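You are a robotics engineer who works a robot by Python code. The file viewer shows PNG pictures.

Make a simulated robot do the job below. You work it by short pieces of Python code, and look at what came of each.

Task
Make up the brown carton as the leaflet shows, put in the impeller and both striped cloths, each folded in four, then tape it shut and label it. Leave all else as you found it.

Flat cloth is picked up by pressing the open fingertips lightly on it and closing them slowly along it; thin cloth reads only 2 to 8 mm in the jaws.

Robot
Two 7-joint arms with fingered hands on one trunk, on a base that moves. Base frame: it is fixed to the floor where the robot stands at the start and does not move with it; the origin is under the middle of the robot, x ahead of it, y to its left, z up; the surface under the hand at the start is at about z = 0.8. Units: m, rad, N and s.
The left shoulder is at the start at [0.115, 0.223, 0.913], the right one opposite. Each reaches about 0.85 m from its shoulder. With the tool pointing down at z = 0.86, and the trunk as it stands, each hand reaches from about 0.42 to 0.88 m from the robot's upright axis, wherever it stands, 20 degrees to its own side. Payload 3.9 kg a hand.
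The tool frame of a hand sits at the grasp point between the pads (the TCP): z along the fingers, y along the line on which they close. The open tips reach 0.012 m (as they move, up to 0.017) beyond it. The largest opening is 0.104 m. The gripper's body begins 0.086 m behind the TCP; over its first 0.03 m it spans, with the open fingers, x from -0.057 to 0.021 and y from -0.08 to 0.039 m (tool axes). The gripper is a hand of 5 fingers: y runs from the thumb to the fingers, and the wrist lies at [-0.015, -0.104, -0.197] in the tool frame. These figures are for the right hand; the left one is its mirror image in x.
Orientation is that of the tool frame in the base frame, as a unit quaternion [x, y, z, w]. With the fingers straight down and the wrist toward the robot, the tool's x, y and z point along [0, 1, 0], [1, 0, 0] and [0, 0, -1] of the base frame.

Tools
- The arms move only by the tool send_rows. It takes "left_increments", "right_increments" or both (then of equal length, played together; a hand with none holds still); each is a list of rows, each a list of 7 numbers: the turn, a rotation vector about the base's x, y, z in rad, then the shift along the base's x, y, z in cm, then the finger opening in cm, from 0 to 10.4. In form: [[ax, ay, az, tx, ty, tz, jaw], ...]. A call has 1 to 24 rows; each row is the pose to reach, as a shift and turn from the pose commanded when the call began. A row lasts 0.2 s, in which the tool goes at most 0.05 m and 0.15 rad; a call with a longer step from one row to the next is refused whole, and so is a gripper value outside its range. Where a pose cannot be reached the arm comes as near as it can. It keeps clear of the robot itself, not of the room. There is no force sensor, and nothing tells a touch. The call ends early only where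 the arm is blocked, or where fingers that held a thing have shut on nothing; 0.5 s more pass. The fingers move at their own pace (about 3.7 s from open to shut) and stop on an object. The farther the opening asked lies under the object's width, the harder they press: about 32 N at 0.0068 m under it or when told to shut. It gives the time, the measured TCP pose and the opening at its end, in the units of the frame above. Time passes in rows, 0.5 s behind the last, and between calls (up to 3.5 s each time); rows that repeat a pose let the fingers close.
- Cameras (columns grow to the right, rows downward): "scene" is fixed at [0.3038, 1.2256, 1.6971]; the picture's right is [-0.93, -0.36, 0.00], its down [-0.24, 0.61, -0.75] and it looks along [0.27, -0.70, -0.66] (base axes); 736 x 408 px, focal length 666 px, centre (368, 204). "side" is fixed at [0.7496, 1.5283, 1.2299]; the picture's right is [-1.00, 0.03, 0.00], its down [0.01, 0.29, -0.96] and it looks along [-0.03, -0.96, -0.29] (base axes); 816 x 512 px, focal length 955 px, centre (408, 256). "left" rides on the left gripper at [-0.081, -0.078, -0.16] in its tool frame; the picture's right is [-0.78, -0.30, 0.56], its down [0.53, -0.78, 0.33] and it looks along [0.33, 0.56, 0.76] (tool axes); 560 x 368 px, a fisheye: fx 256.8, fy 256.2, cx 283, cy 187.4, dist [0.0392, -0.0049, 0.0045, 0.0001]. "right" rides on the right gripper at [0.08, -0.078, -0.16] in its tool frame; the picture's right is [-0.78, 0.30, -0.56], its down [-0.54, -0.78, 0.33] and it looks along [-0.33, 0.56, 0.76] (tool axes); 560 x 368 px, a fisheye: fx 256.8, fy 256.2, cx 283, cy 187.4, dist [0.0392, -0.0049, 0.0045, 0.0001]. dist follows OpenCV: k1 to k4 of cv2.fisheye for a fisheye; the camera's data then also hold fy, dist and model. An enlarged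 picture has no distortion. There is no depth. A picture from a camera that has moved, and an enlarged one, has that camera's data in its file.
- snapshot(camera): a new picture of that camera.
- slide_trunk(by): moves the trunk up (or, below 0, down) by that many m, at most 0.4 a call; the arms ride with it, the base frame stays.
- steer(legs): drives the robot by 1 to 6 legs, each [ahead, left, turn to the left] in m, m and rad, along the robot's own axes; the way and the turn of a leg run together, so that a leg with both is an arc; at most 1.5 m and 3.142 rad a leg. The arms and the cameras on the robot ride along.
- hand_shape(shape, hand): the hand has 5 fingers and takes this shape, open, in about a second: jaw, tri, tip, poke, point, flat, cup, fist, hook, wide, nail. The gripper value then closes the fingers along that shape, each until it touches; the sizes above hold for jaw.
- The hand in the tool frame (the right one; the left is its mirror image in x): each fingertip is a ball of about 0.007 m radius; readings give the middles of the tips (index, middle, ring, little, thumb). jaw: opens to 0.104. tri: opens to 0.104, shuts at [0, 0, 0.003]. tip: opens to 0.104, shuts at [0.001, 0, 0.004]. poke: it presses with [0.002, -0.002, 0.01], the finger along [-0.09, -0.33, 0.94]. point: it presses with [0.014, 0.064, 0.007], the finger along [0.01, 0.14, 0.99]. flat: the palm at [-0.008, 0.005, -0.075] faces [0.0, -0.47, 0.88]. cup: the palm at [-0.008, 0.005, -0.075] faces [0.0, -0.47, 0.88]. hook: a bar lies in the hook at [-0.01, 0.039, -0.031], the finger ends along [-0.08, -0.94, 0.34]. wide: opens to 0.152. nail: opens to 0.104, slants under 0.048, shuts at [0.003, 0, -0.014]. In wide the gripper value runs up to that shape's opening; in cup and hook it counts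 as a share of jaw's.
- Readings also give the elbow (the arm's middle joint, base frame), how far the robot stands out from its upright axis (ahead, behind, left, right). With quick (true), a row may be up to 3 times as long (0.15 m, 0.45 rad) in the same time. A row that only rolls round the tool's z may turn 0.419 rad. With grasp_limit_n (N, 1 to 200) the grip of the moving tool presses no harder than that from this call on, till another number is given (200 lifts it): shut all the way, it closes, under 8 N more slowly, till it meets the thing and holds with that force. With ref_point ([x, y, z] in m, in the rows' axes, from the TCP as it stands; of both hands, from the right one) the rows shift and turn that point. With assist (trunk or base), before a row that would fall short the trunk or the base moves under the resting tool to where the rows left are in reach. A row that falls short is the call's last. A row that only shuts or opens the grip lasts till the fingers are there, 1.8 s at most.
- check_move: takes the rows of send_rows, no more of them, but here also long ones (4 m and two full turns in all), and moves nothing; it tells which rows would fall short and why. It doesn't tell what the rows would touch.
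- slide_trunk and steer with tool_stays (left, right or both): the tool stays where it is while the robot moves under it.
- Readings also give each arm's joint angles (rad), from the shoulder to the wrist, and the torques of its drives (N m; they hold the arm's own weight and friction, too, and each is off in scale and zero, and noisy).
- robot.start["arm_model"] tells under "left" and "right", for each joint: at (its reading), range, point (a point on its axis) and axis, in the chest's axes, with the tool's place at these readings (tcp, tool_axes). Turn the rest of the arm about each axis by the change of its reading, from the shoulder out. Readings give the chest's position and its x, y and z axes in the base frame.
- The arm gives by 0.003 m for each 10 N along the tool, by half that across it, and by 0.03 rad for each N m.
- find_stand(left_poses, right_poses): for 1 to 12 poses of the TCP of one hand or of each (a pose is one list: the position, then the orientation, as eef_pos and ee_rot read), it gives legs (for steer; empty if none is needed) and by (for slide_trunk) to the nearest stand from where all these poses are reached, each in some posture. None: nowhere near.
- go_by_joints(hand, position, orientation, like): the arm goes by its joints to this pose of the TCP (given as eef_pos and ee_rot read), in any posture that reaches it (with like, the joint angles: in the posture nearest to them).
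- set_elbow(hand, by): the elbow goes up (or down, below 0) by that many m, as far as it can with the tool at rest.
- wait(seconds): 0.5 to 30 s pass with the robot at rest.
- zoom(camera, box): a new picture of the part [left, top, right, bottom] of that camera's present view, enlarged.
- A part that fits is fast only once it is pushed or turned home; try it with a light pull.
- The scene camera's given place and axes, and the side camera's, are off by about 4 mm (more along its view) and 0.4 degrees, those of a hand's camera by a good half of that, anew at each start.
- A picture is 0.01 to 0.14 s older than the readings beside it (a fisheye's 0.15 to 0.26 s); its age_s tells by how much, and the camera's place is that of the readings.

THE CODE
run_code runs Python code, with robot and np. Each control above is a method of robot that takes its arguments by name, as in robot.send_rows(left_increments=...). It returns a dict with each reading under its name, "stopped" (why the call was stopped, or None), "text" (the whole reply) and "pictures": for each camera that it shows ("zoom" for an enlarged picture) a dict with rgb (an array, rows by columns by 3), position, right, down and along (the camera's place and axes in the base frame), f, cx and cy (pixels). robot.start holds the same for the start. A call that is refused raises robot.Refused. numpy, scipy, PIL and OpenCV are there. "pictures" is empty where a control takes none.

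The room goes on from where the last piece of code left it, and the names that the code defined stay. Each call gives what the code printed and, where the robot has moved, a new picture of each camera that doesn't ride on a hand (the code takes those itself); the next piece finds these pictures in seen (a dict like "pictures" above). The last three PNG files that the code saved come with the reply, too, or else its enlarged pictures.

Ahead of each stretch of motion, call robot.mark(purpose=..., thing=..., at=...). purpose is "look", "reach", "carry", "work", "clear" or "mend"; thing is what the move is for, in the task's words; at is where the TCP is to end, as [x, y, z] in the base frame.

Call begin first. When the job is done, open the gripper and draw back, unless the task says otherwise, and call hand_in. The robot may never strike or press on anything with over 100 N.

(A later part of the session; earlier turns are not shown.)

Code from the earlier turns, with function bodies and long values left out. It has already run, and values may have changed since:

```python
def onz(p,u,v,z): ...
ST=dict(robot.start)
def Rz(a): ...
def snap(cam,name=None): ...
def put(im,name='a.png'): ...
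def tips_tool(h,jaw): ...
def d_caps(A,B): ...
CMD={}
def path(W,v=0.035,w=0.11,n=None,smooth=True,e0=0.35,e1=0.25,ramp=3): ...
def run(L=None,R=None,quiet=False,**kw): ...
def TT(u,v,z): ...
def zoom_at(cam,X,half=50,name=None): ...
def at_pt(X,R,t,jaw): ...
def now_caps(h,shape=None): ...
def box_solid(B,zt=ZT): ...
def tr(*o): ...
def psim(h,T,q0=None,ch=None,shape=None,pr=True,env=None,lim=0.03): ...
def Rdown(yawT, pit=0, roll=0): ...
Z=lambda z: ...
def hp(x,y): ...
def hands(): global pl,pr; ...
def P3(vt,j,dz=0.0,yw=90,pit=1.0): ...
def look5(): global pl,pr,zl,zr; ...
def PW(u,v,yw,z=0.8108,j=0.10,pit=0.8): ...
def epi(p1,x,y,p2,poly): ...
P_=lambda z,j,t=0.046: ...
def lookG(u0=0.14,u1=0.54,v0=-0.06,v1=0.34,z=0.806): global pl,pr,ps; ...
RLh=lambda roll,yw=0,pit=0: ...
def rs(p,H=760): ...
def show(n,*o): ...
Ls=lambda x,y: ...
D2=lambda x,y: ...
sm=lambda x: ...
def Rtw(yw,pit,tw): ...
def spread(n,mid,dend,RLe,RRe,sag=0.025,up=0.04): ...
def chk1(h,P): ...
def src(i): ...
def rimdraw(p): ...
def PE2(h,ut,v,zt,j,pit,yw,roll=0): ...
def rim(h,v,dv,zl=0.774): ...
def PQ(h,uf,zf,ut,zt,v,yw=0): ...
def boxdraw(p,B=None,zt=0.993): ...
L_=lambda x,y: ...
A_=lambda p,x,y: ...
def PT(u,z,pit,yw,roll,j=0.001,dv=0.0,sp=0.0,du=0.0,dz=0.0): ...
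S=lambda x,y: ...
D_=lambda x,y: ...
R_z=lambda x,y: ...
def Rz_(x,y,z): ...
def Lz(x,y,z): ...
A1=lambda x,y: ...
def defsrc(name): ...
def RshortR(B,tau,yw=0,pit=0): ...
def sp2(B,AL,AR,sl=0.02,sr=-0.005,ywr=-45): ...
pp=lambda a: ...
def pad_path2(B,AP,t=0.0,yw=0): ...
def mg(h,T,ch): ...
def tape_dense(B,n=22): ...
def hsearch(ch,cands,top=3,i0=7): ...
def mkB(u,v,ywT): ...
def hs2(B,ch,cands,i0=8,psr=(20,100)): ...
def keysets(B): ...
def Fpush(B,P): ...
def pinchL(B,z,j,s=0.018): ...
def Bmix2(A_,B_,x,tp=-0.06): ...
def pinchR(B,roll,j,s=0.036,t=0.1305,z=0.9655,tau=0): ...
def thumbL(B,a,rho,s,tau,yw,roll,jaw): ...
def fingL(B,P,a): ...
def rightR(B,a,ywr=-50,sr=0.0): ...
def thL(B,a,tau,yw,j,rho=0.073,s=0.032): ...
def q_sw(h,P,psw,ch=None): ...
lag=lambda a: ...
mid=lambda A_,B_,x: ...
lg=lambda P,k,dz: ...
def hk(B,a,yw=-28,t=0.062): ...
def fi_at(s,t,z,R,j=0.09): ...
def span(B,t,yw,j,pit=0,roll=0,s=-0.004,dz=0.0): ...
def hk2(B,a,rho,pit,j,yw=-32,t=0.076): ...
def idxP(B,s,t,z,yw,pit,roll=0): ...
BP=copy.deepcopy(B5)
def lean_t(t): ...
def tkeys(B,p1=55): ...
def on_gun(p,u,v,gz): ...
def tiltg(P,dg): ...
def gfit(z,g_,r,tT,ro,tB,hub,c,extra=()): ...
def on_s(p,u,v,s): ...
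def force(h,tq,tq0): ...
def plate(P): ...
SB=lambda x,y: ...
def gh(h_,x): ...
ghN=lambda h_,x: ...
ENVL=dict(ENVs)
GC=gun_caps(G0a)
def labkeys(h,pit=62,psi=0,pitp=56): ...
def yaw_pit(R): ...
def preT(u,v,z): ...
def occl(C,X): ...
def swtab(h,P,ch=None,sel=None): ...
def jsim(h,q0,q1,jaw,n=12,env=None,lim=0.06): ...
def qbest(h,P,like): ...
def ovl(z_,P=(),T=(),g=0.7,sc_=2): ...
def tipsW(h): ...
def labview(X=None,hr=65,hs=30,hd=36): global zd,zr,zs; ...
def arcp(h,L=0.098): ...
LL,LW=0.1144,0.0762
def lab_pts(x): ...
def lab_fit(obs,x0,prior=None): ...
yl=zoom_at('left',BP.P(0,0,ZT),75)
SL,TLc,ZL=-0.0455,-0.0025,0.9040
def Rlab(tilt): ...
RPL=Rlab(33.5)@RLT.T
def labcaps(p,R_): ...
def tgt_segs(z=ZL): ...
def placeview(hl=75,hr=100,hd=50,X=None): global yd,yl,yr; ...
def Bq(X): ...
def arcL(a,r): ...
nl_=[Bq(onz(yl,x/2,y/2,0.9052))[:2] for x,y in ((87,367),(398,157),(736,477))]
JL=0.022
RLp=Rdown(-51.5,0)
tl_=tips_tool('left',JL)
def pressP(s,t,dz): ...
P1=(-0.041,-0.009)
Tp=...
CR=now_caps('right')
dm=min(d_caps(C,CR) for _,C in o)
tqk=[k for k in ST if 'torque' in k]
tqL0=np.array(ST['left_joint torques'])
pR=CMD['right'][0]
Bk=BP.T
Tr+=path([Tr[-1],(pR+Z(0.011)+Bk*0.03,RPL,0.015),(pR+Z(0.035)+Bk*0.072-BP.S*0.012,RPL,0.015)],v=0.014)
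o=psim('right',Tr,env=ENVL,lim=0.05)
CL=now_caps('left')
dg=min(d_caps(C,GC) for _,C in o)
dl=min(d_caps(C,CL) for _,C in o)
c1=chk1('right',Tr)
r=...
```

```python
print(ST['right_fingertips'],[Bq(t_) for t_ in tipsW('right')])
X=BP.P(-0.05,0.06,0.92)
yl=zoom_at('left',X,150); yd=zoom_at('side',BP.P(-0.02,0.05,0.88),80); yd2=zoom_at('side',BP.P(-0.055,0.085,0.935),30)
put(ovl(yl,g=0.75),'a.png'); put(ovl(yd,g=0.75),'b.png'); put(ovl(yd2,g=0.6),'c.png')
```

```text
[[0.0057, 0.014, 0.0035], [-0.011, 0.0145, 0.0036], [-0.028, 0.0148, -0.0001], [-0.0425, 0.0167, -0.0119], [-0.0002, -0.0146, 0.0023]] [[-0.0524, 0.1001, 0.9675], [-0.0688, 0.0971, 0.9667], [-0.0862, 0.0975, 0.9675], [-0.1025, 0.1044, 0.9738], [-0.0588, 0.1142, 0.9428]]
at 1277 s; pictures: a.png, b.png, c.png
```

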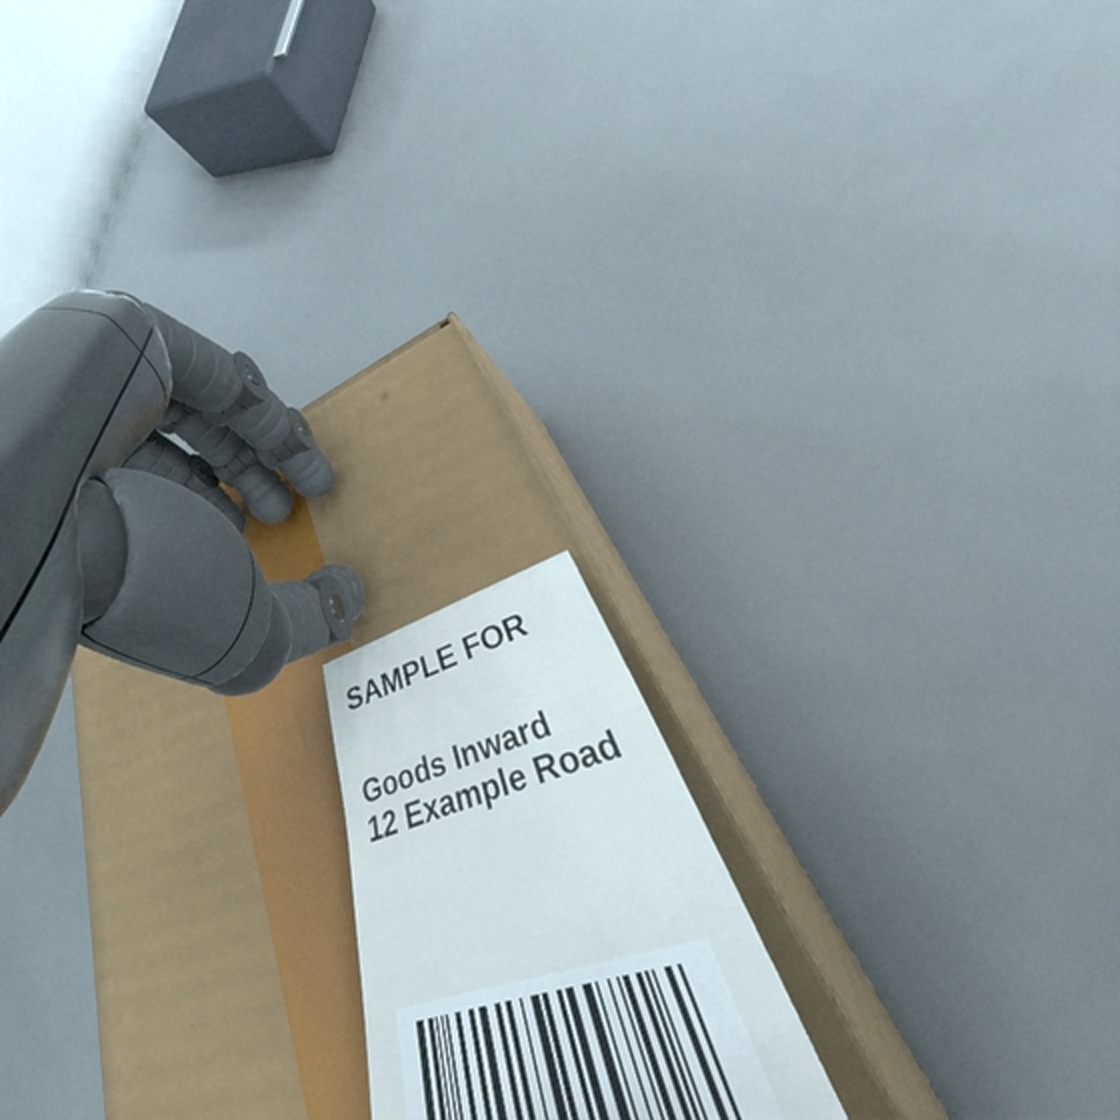

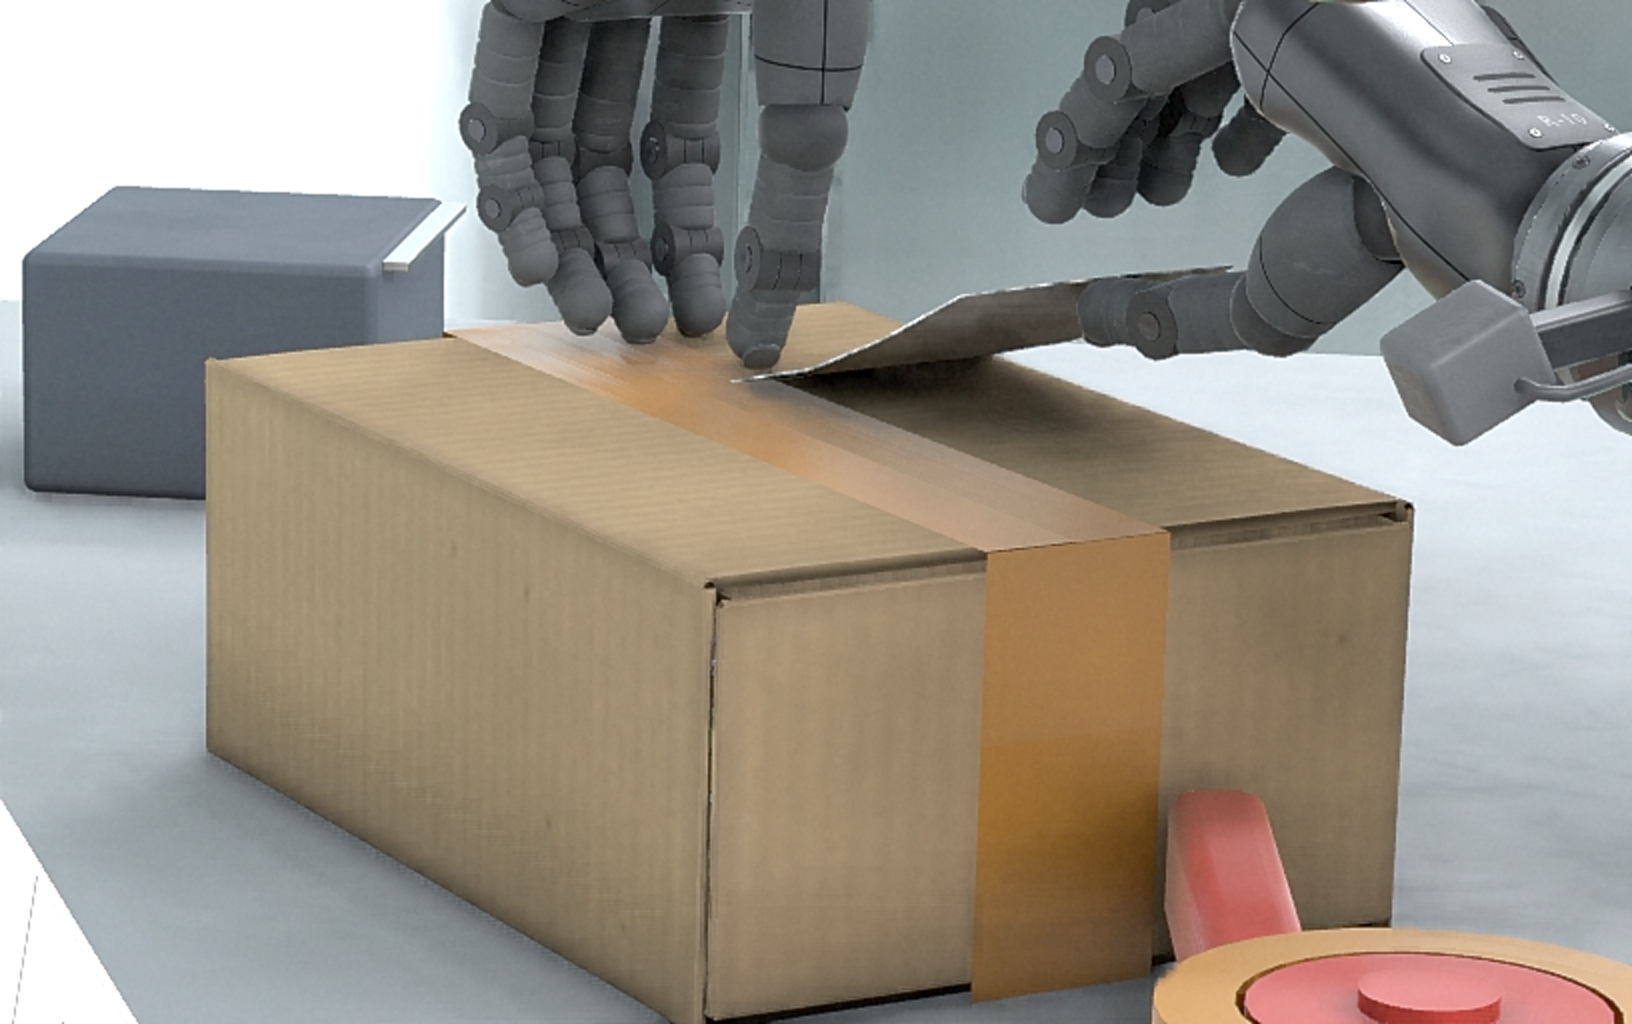

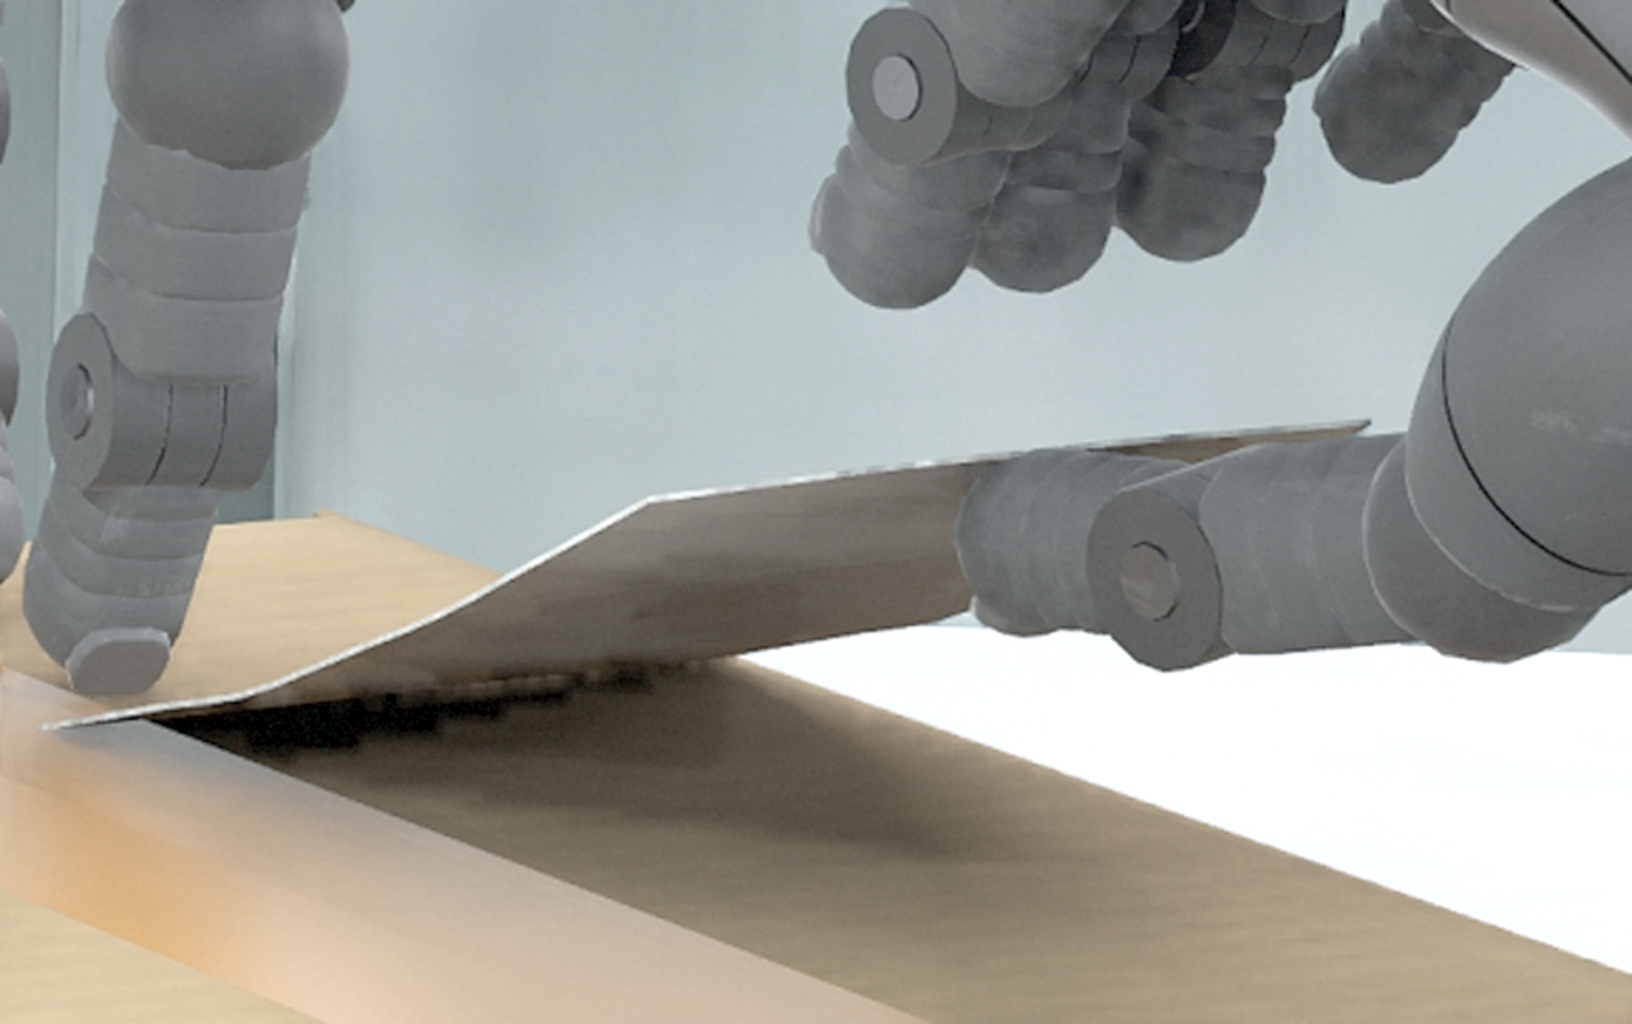

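```python
zc=0.9033
cn=[onz(yd,1407/2,505/2,zc),onz(yd,709/2,582/2,zc),onz(yd,208/2,361/2,zc),onz(yd,840/2,302/2,zc)]
print('side corners',[Bq(c)[:2] for c in cn])
nr=tr((yl,453/2,314/2),(yd,840/2,302/2)); print('nr',Bq(nr))
L3=tr((yl,324/2,664/2),(yd2,42/2,728/2)); print('L3',Bq(L3),'on z',Bq(onz(yl,324/2,664/2,0.905)),'R3',Bq(onz(yl,568/2,550/2,0.905)))
print('edge',[Bq(onz(yl,x/2,y/2,0.904))[:2] for x,y in ((453,314),(310,405),(310,505),(325,565),(352,645),(228,700),(303,1119),(68,650),(82,1119))])
sc=snap('scene'); ys=zoom_at('scene',TT(0.48,0.33,0.85),85); put(ovl(ys,g=0.8),'a.png')
yr=zoom_at('right',BP.P(-0.055,0.085,0.935),60); put(ovl(yr,g=0.6),'b.png')
defsrc('Box') if False else None
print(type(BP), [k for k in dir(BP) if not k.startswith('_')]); defsrc('gunview'); defsrc('gun_segs')
```

```text
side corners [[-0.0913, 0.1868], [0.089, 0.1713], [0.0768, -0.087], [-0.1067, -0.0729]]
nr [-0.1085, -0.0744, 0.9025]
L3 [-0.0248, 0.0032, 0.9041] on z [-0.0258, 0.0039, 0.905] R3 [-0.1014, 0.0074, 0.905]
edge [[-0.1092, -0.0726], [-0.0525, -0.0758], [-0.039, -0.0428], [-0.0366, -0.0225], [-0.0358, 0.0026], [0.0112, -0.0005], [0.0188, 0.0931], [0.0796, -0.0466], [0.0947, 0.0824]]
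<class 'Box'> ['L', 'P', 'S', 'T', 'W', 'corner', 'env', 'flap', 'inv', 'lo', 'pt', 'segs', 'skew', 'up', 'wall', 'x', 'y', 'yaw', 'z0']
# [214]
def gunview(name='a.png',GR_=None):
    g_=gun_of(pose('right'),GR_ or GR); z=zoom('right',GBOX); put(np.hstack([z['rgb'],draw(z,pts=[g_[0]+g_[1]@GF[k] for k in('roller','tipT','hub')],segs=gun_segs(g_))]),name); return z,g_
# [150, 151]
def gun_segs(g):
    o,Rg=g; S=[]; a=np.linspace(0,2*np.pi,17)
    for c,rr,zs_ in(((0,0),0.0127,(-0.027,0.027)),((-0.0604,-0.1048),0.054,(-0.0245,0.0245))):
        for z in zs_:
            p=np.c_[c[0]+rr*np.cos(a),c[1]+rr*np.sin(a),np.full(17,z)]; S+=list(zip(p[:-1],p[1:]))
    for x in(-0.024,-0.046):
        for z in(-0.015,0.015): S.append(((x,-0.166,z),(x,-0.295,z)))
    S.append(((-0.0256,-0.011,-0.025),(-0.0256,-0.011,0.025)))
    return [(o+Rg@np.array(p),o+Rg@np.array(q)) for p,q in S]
at 1277 s; pictures: a.png, b.png
```

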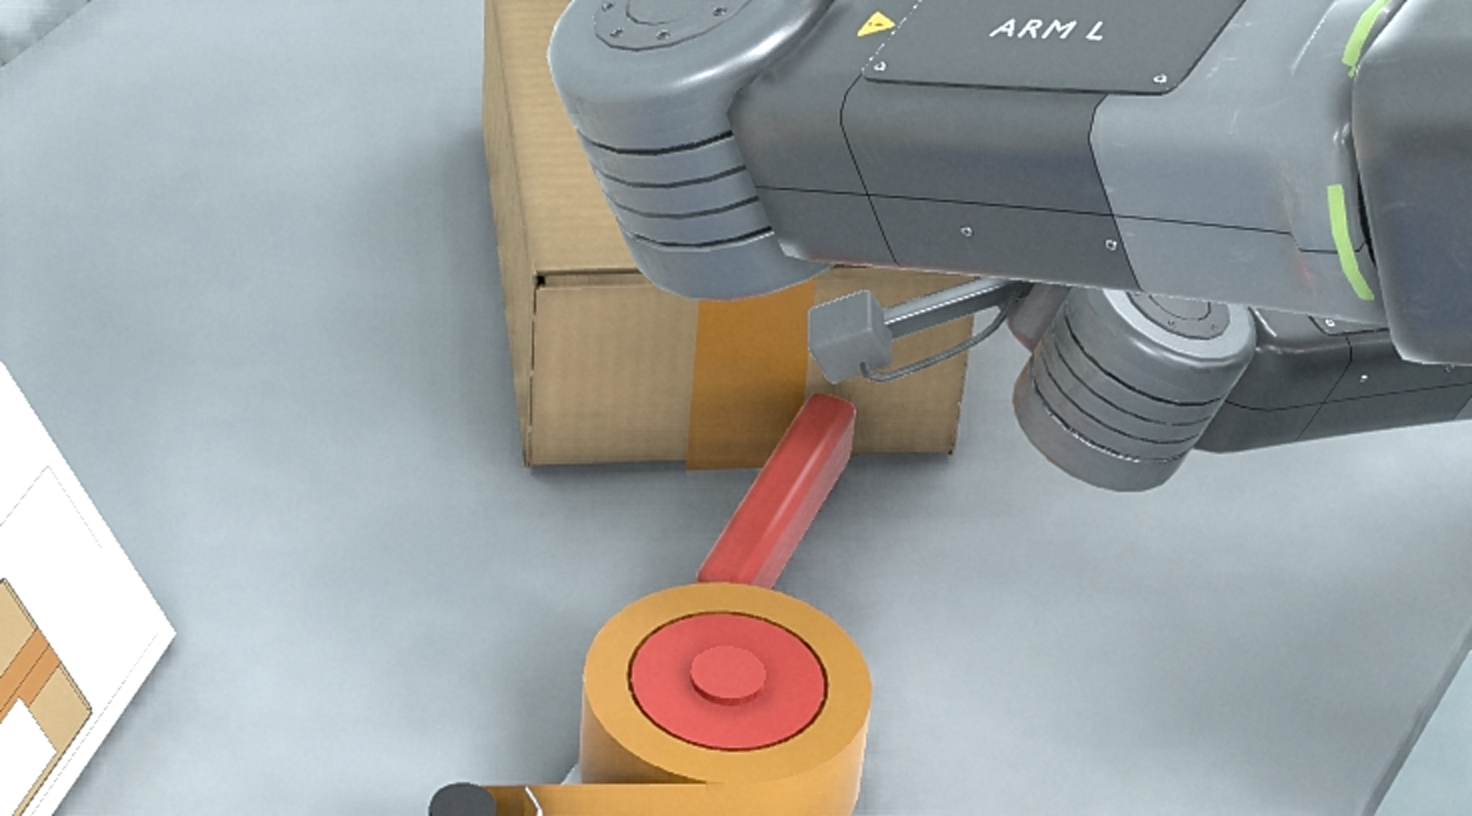

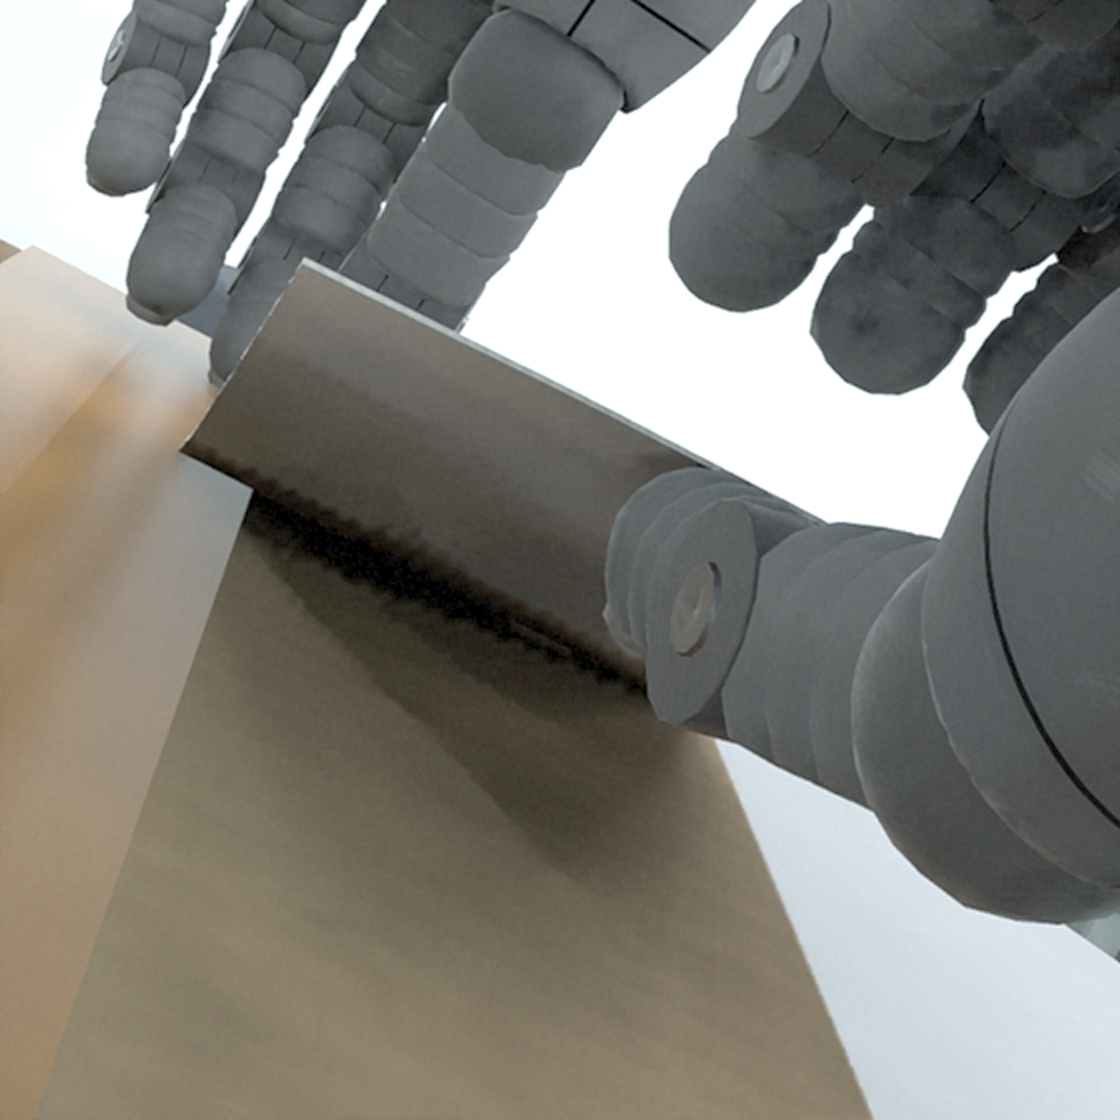

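```python
import copy
def mkB(B,s,t,dyaw):
    c=B.P(s,t,0); N=copy.copy(B); N.x,N.y=c[0],c[1]; N.yaw=B.yaw+dyaw
    try: N.S=Rz(N.yaw)@np.array([1.,0,0]); N.T=Rz(N.yaw)@np.array([0,1.,0])
    except AttributeError: pass
    return N
BN=mkB(BP,-0.0076,0.049,-4.2)
def Bn(X): return np.round(BN.inv(X),4).tolist()
print(Bn(BP.P(-0.0076,0.049,0)),np.degrees(np.arctan2(BN.S[1],BN.S[0])),[Bn(c)[:2] for c in cn],Bn(nr))
print('nose',Bn(L3),Bn(onz(yl,568/2,550/2,0.905)),'thumb',Bn(tipsW('right')[4]))
ENVL['box']=box_solid(BN,0.904)
JL=0.06; yN=BN.yaw+12.3-90; RLp=Rdown(yN-3,0); tl_=tips_tool('left',JL)
def pressP(s,t,dz): return at_pt(BN.P(s,t,ZL+0.0008+0.0083+dz),RLp,tl_[4],JL)
pL=CMD['left']
Tl=path([pL,(pL[0]+Z(0.018),pL[1],pL[2]),pressP(-0.044,-0.022,0.035)],n=8)
pR=CMD['right']; PR2=(pR[0]+BN.S*0.0085-BN.T*0.010,pR[1],0.015)
Tr=[pR]*5+path([pR,PR2],n=5)
o=psim('left',Tl,env=ENVL); CR=now_caps('right'); print(min(d_caps(C,CR) for _,C in o))
c1=chk1('left',Tl); c2=chk1('right',Tr); print(c1,c2)
def view2(hl=130,hr=70,hd=40):
    global yl,yr,yd
    X=BN.P(-0.046,0,ZL+0.012)
    yl=zoom_at('left',X,hl); yr=zoom_at('right',X,hr); yd=zoom_at('side',X,hd)
    G=[BN.P(-0.046+a*LW/2,b*LL/2,ZL+0.0005) for a,b in ((-1,-1),(1,-1),(1,1),(-1,1))]; C_=[BN.P(a*0.092,b*0.129,0.9033) for a,b in ((-1,-1),(1,-1),(1,1),(-1,1))]
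    for z_,n in ((yl,'a'),(yr,'b'),(yd,'c')): put(ovl(z_,G,C_,g=0.8),n+'.png')
if 'every' in c1 and 'every' in c2 and abs(Bn(BP.P(-0.0076,0.049,0))[1])<1e-3:
    robot.mark(purpose='mend',thing='label',at=[float(x) for x in PR2[0]])
    r=run(L=Tl,R=Tr); view2()
```

```text
[0.0, 0.0, 0.0] 22.926063544695875 [[-0.0936, 0.1313], [0.0874, 0.1291], [0.0942, -0.1295], [-0.0899, -0.1288]] [-0.0916, -0.1304, 0.9025]
nose [-0.0138, -0.0469, 0.9041] [-0.0905, -0.0483, 0.905] thumb [-0.0559, 0.0613, 0.9428]
left n 8 ikerr 0.0000 margin 0.37 (J2 row 0) elbow z min 1.113 q [ 1.24  0.02 -1.38  1.37  1.01 -1.05  0.32] {'box': (-0.0, 0)}
0.051026965562453196
every row is in reach every row is in reach
left p [0.5769 0.0007 0.951 ] err mm [ 0.2 -0.6  0.5] deg [0.1 0.  0.2] w 0.0592 q [1.26, 0.024, -1.401, 1.379, 1.018, -1.049, 0.347]
right p [0.5346 0.0973 0.9566] err mm [-0.2 -0.5  0.1] deg [-0.  -0.1  0. ] w 0.0164 q [0.161, -0.005, -1.014, 1.733, -1.628, -1.738, 1.368]
at 1281 s; pictures: scene, side, a.png, b.png, c.png
```

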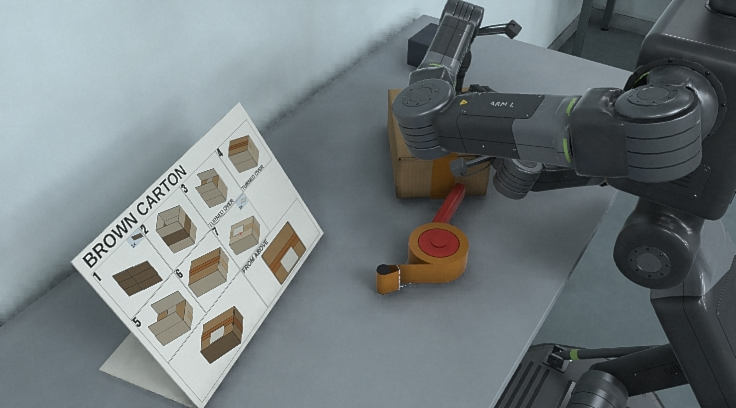

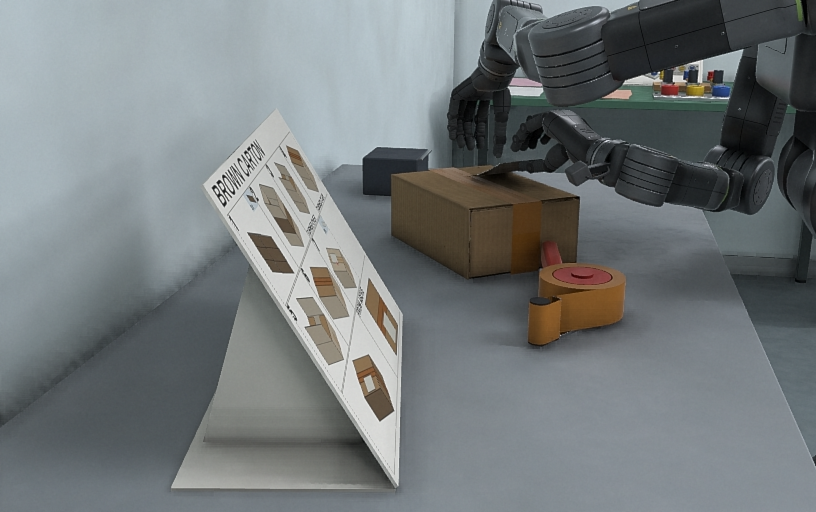

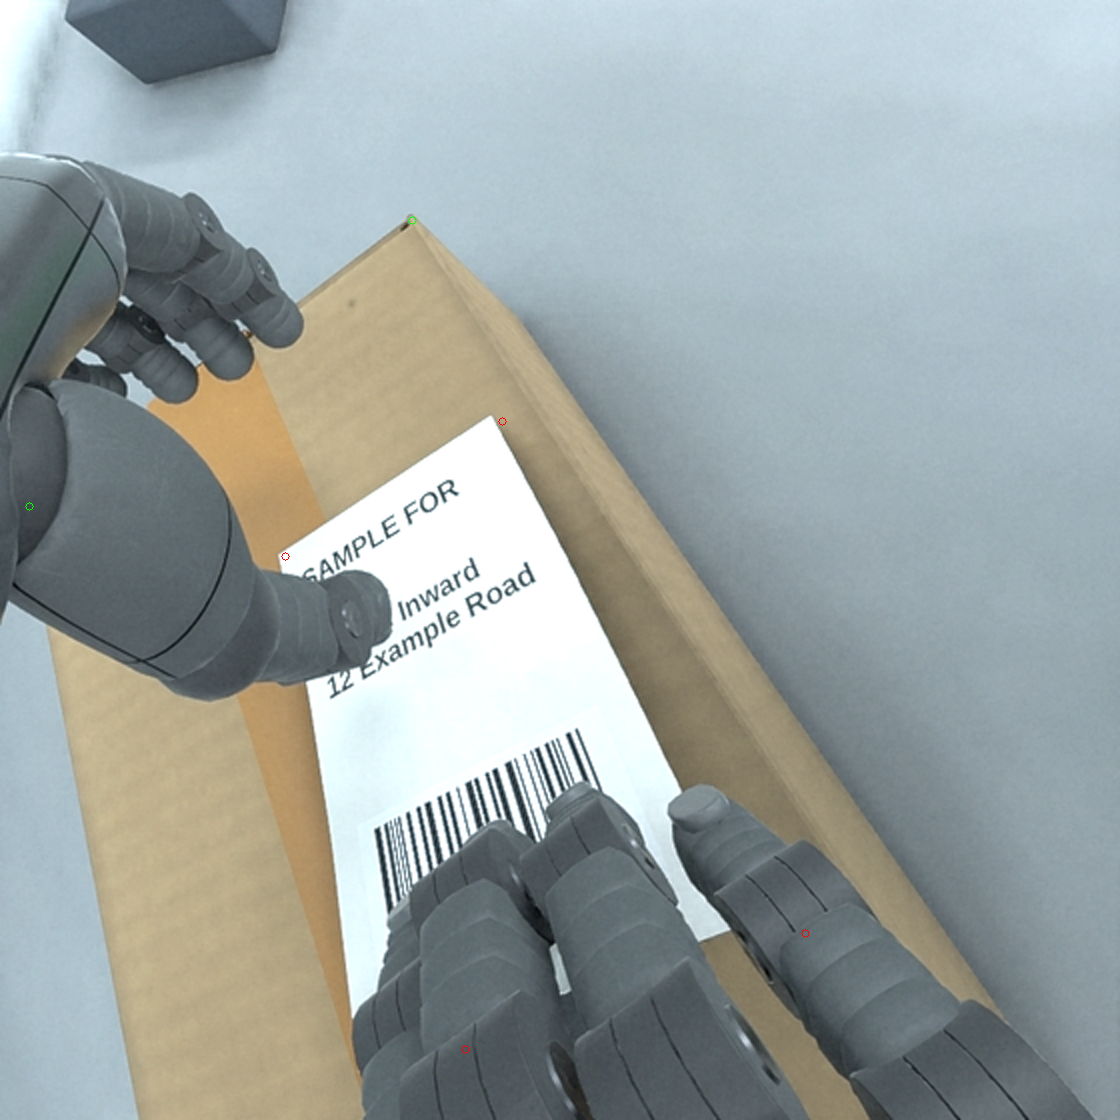

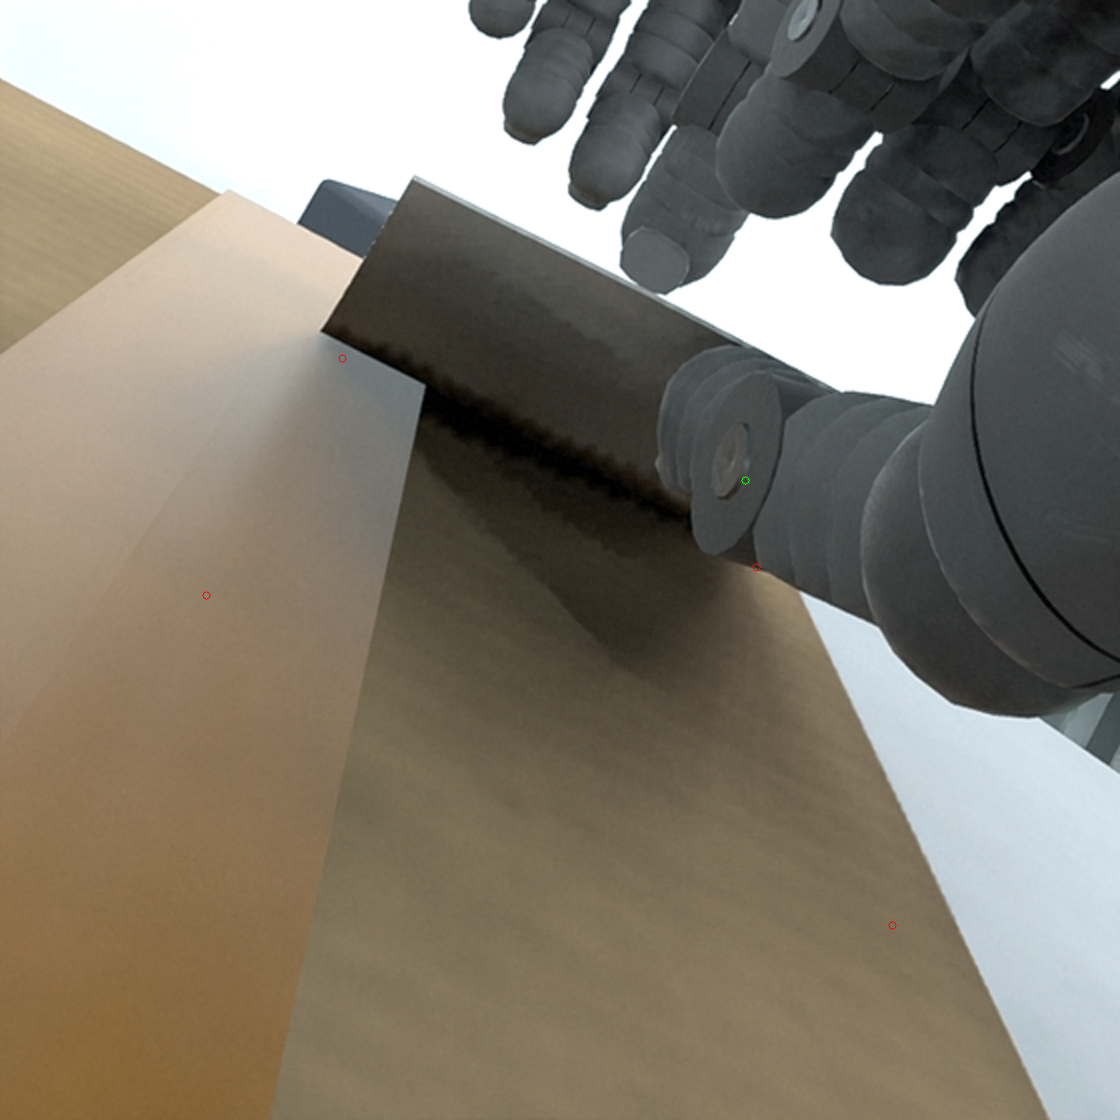

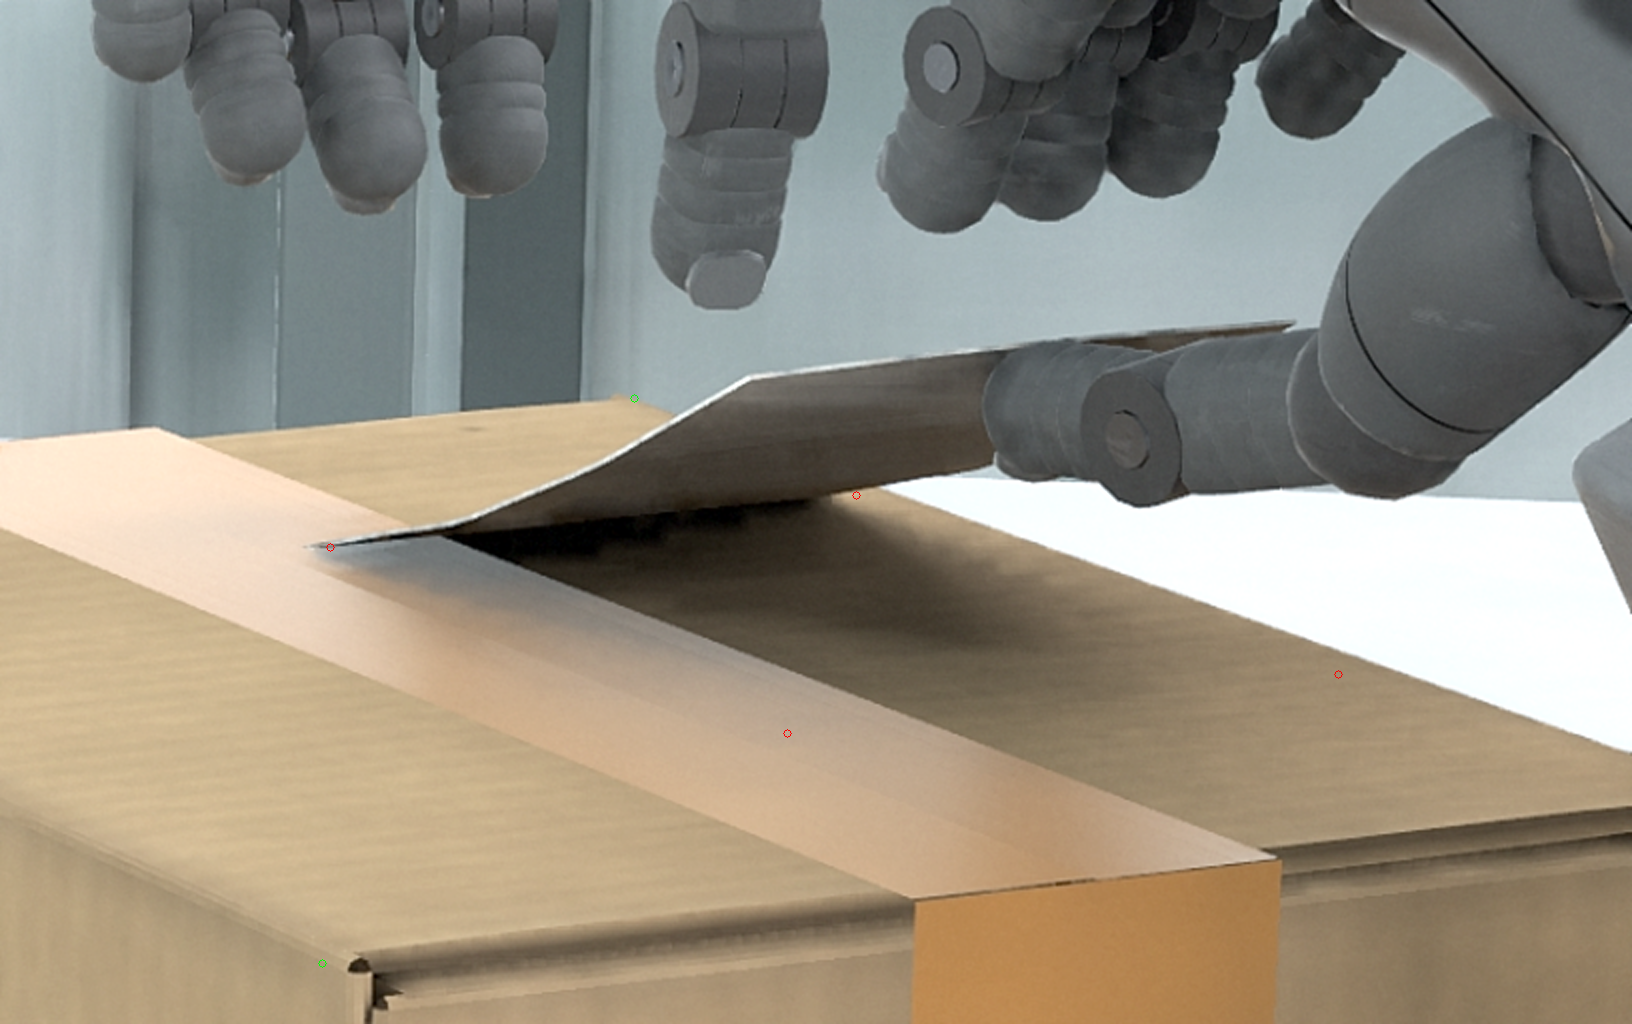

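```python
L3=tr((yl,278/2,552/2),(yd,305/2,547/2),(yr,321/2,331/2)); L0=tr((yr,415/2,177/2),(yd,750/2,377/2)); R3=onz(yl,492/2,415/2,0.905); L3b=onz(yl,278/2,552/2,0.905)
print('L3',Bn(L3),Bn(L3b),'R3',Bn(R3),'L0',Bn(L0),'R0',Bn(onz(yd,1295/2,323/2,L0[2])),'R edge',Bn(onz(yl,682/2,790/2,0.939)))
print('box by left cam',[Bn(onz(yl,x/2,y/2,0.904))[:2] for x,y in ((411,215),(302,305),(258,360),(327,518),(150,405),(240,700),(352,1045),(47,630),(135,1119))])
print('box by side',[Bn(onz(yd,x/2,y/2,z_))[:2] for x,y,z_ in ((618,396,0.9033),(358,960,0.9033),(1278,858,0.9045),(914,901,0.9045),(160,428,0.9045))])
print('box by right',[Bn(onz(yr,x/2,y/2,0.9045))[:2] for x,y in ((425,385),(272,1119),(229,190),(0,355),(800,592),(1047,1119))])
print('thumb',Bn(tipsW('right')[4]))
```

```text
L3 [-0.0047, -0.059, 0.9051] [-0.0064, -0.0589, 0.905] R3 [-0.0828, -0.0596, 0.905] L0 [-0.0058, 0.0502, 0.9469] R0 [-0.0789, 0.0528, 0.9469] R edge [-0.0849, 0.029, 0.939]
box by left cam [[-0.0926, -0.1301], [-0.0463, -0.1273], [-0.0236, -0.1199], [-0.0251, -0.0601], [0.0236, -0.132], [0.0225, -0.0278], [0.0199, 0.0506], [0.0927, -0.0801], [0.0911, 0.0497]]
box by side [[-0.0906, -0.1308], [0.0876, 0.1294], [-0.0269, 0.1348], [0.0209, 0.1354], [-0.0224, -0.1321]]
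box by right [[-0.0222, -0.0671], [-0.0265, 0.1253], [0.0297, -0.1483], [0.0261, 0.0189], [-0.0923, -0.0553], [-0.0943, 0.0819]]
thumb [-0.0477, 0.0506, 0.9428]
at 1281 s; pictures: none, as the robot has not moved
```

```python
BN=mkB(BN,-0.0012,0.0003,0.8); ENVL['box']=box_solid(BN,0.904)
JL=0.104; yN=BN.yaw+12.3-90; RLp=Rdown(yN,0); tl_=tips_tool('left',JL)
pR=CMD['right']; dzR=0.919-tipsW('right')[4][2]
PR3=(pR[0]+Z(dzR)+BN.T*0.0063-BN.S*0.002,pR[1],0.015); mid_=(pR[0]+Z(dzR*0.5)+BN.T*0.0050-BN.S*0.0012,pR[1],0.015)
Tr=path([pR,mid_,PR3],n=8)
Tl=path([CMD['left'],pressP(-0.046,0.002,0.024)],n=8)
oR=psim('right',Tr,env=ENVL,lim=0.05); oL=psim('left',Tl,env=ENVL); print('arms',min(d_caps(a[1],b[1]) for a,b in zip(oL,oR)))
GC2=[(a+TT(-0.008,0.008,0),b+TT(-0.008,0.008,0),r_+0.006) for a,b,r_ in GC]; dg=min(d_caps(C,GC2) for _,C in oR); print('gun',dg)
print([Bn(pressP(-0.046,0.002,0)[0]+RLp@t_) for t_ in tl_])
c1=chk1('left',Tl); c2=chk1('right',Tr); print(c1,c2)
if 'every' in c1 and 'every' in c2 and dg>0.02:
    robot.mark(purpose='mend',thing='label',at=[float(x) for x in PR3[0]])
    r=run(L=Tl,R=Tr); view2()
```

```text
right n 8 ikerr 0.0000 margin 0.28 (J6 row 0) elbow z min 0.904 q [ 0.1  -0.04 -0.98  1.66 -1.67 -1.7   1.45] {'box': (0.006, 7), 'table': (0.049, 3)}
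left n 8 ikerr 0.0000 margin 0.43 (J2 row 0) elbow z min 1.119 q [ 1.23  0.03 -1.41  1.39  0.94 -1.05  0.43] {'box': (0.024, 6)}
arms 0.023826595631143276
gun 0.06786748855765155
[[-0.052, -0.115, 0.9121], [-0.035, -0.116, 0.9111], [-0.018, -0.117, 0.9151], [-0.003, -0.114, 0.9341], [-0.046, 0.002, 0.9131]]
every row is in reach every row is in reach
left p [0.5759 0.0031 0.939 ] err mm [ 0.4  0.1 -0.1] deg [ 0.2  0.3 -0.2] w 0.104 q [1.237, 0.028, -1.414, 1.393, 0.956, -1.052, 0.429]
right p [0.5296 0.1032 0.9331] err mm [-0.9  0.4  0.4] deg [-0.  -0.1  0. ] w 0.0168 q [0.14, -0.01, -1.025, 1.669, -1.637, -1.751, 1.442]
at 1283 s; pictures: scene, side, a.png, b.png, c.png
```

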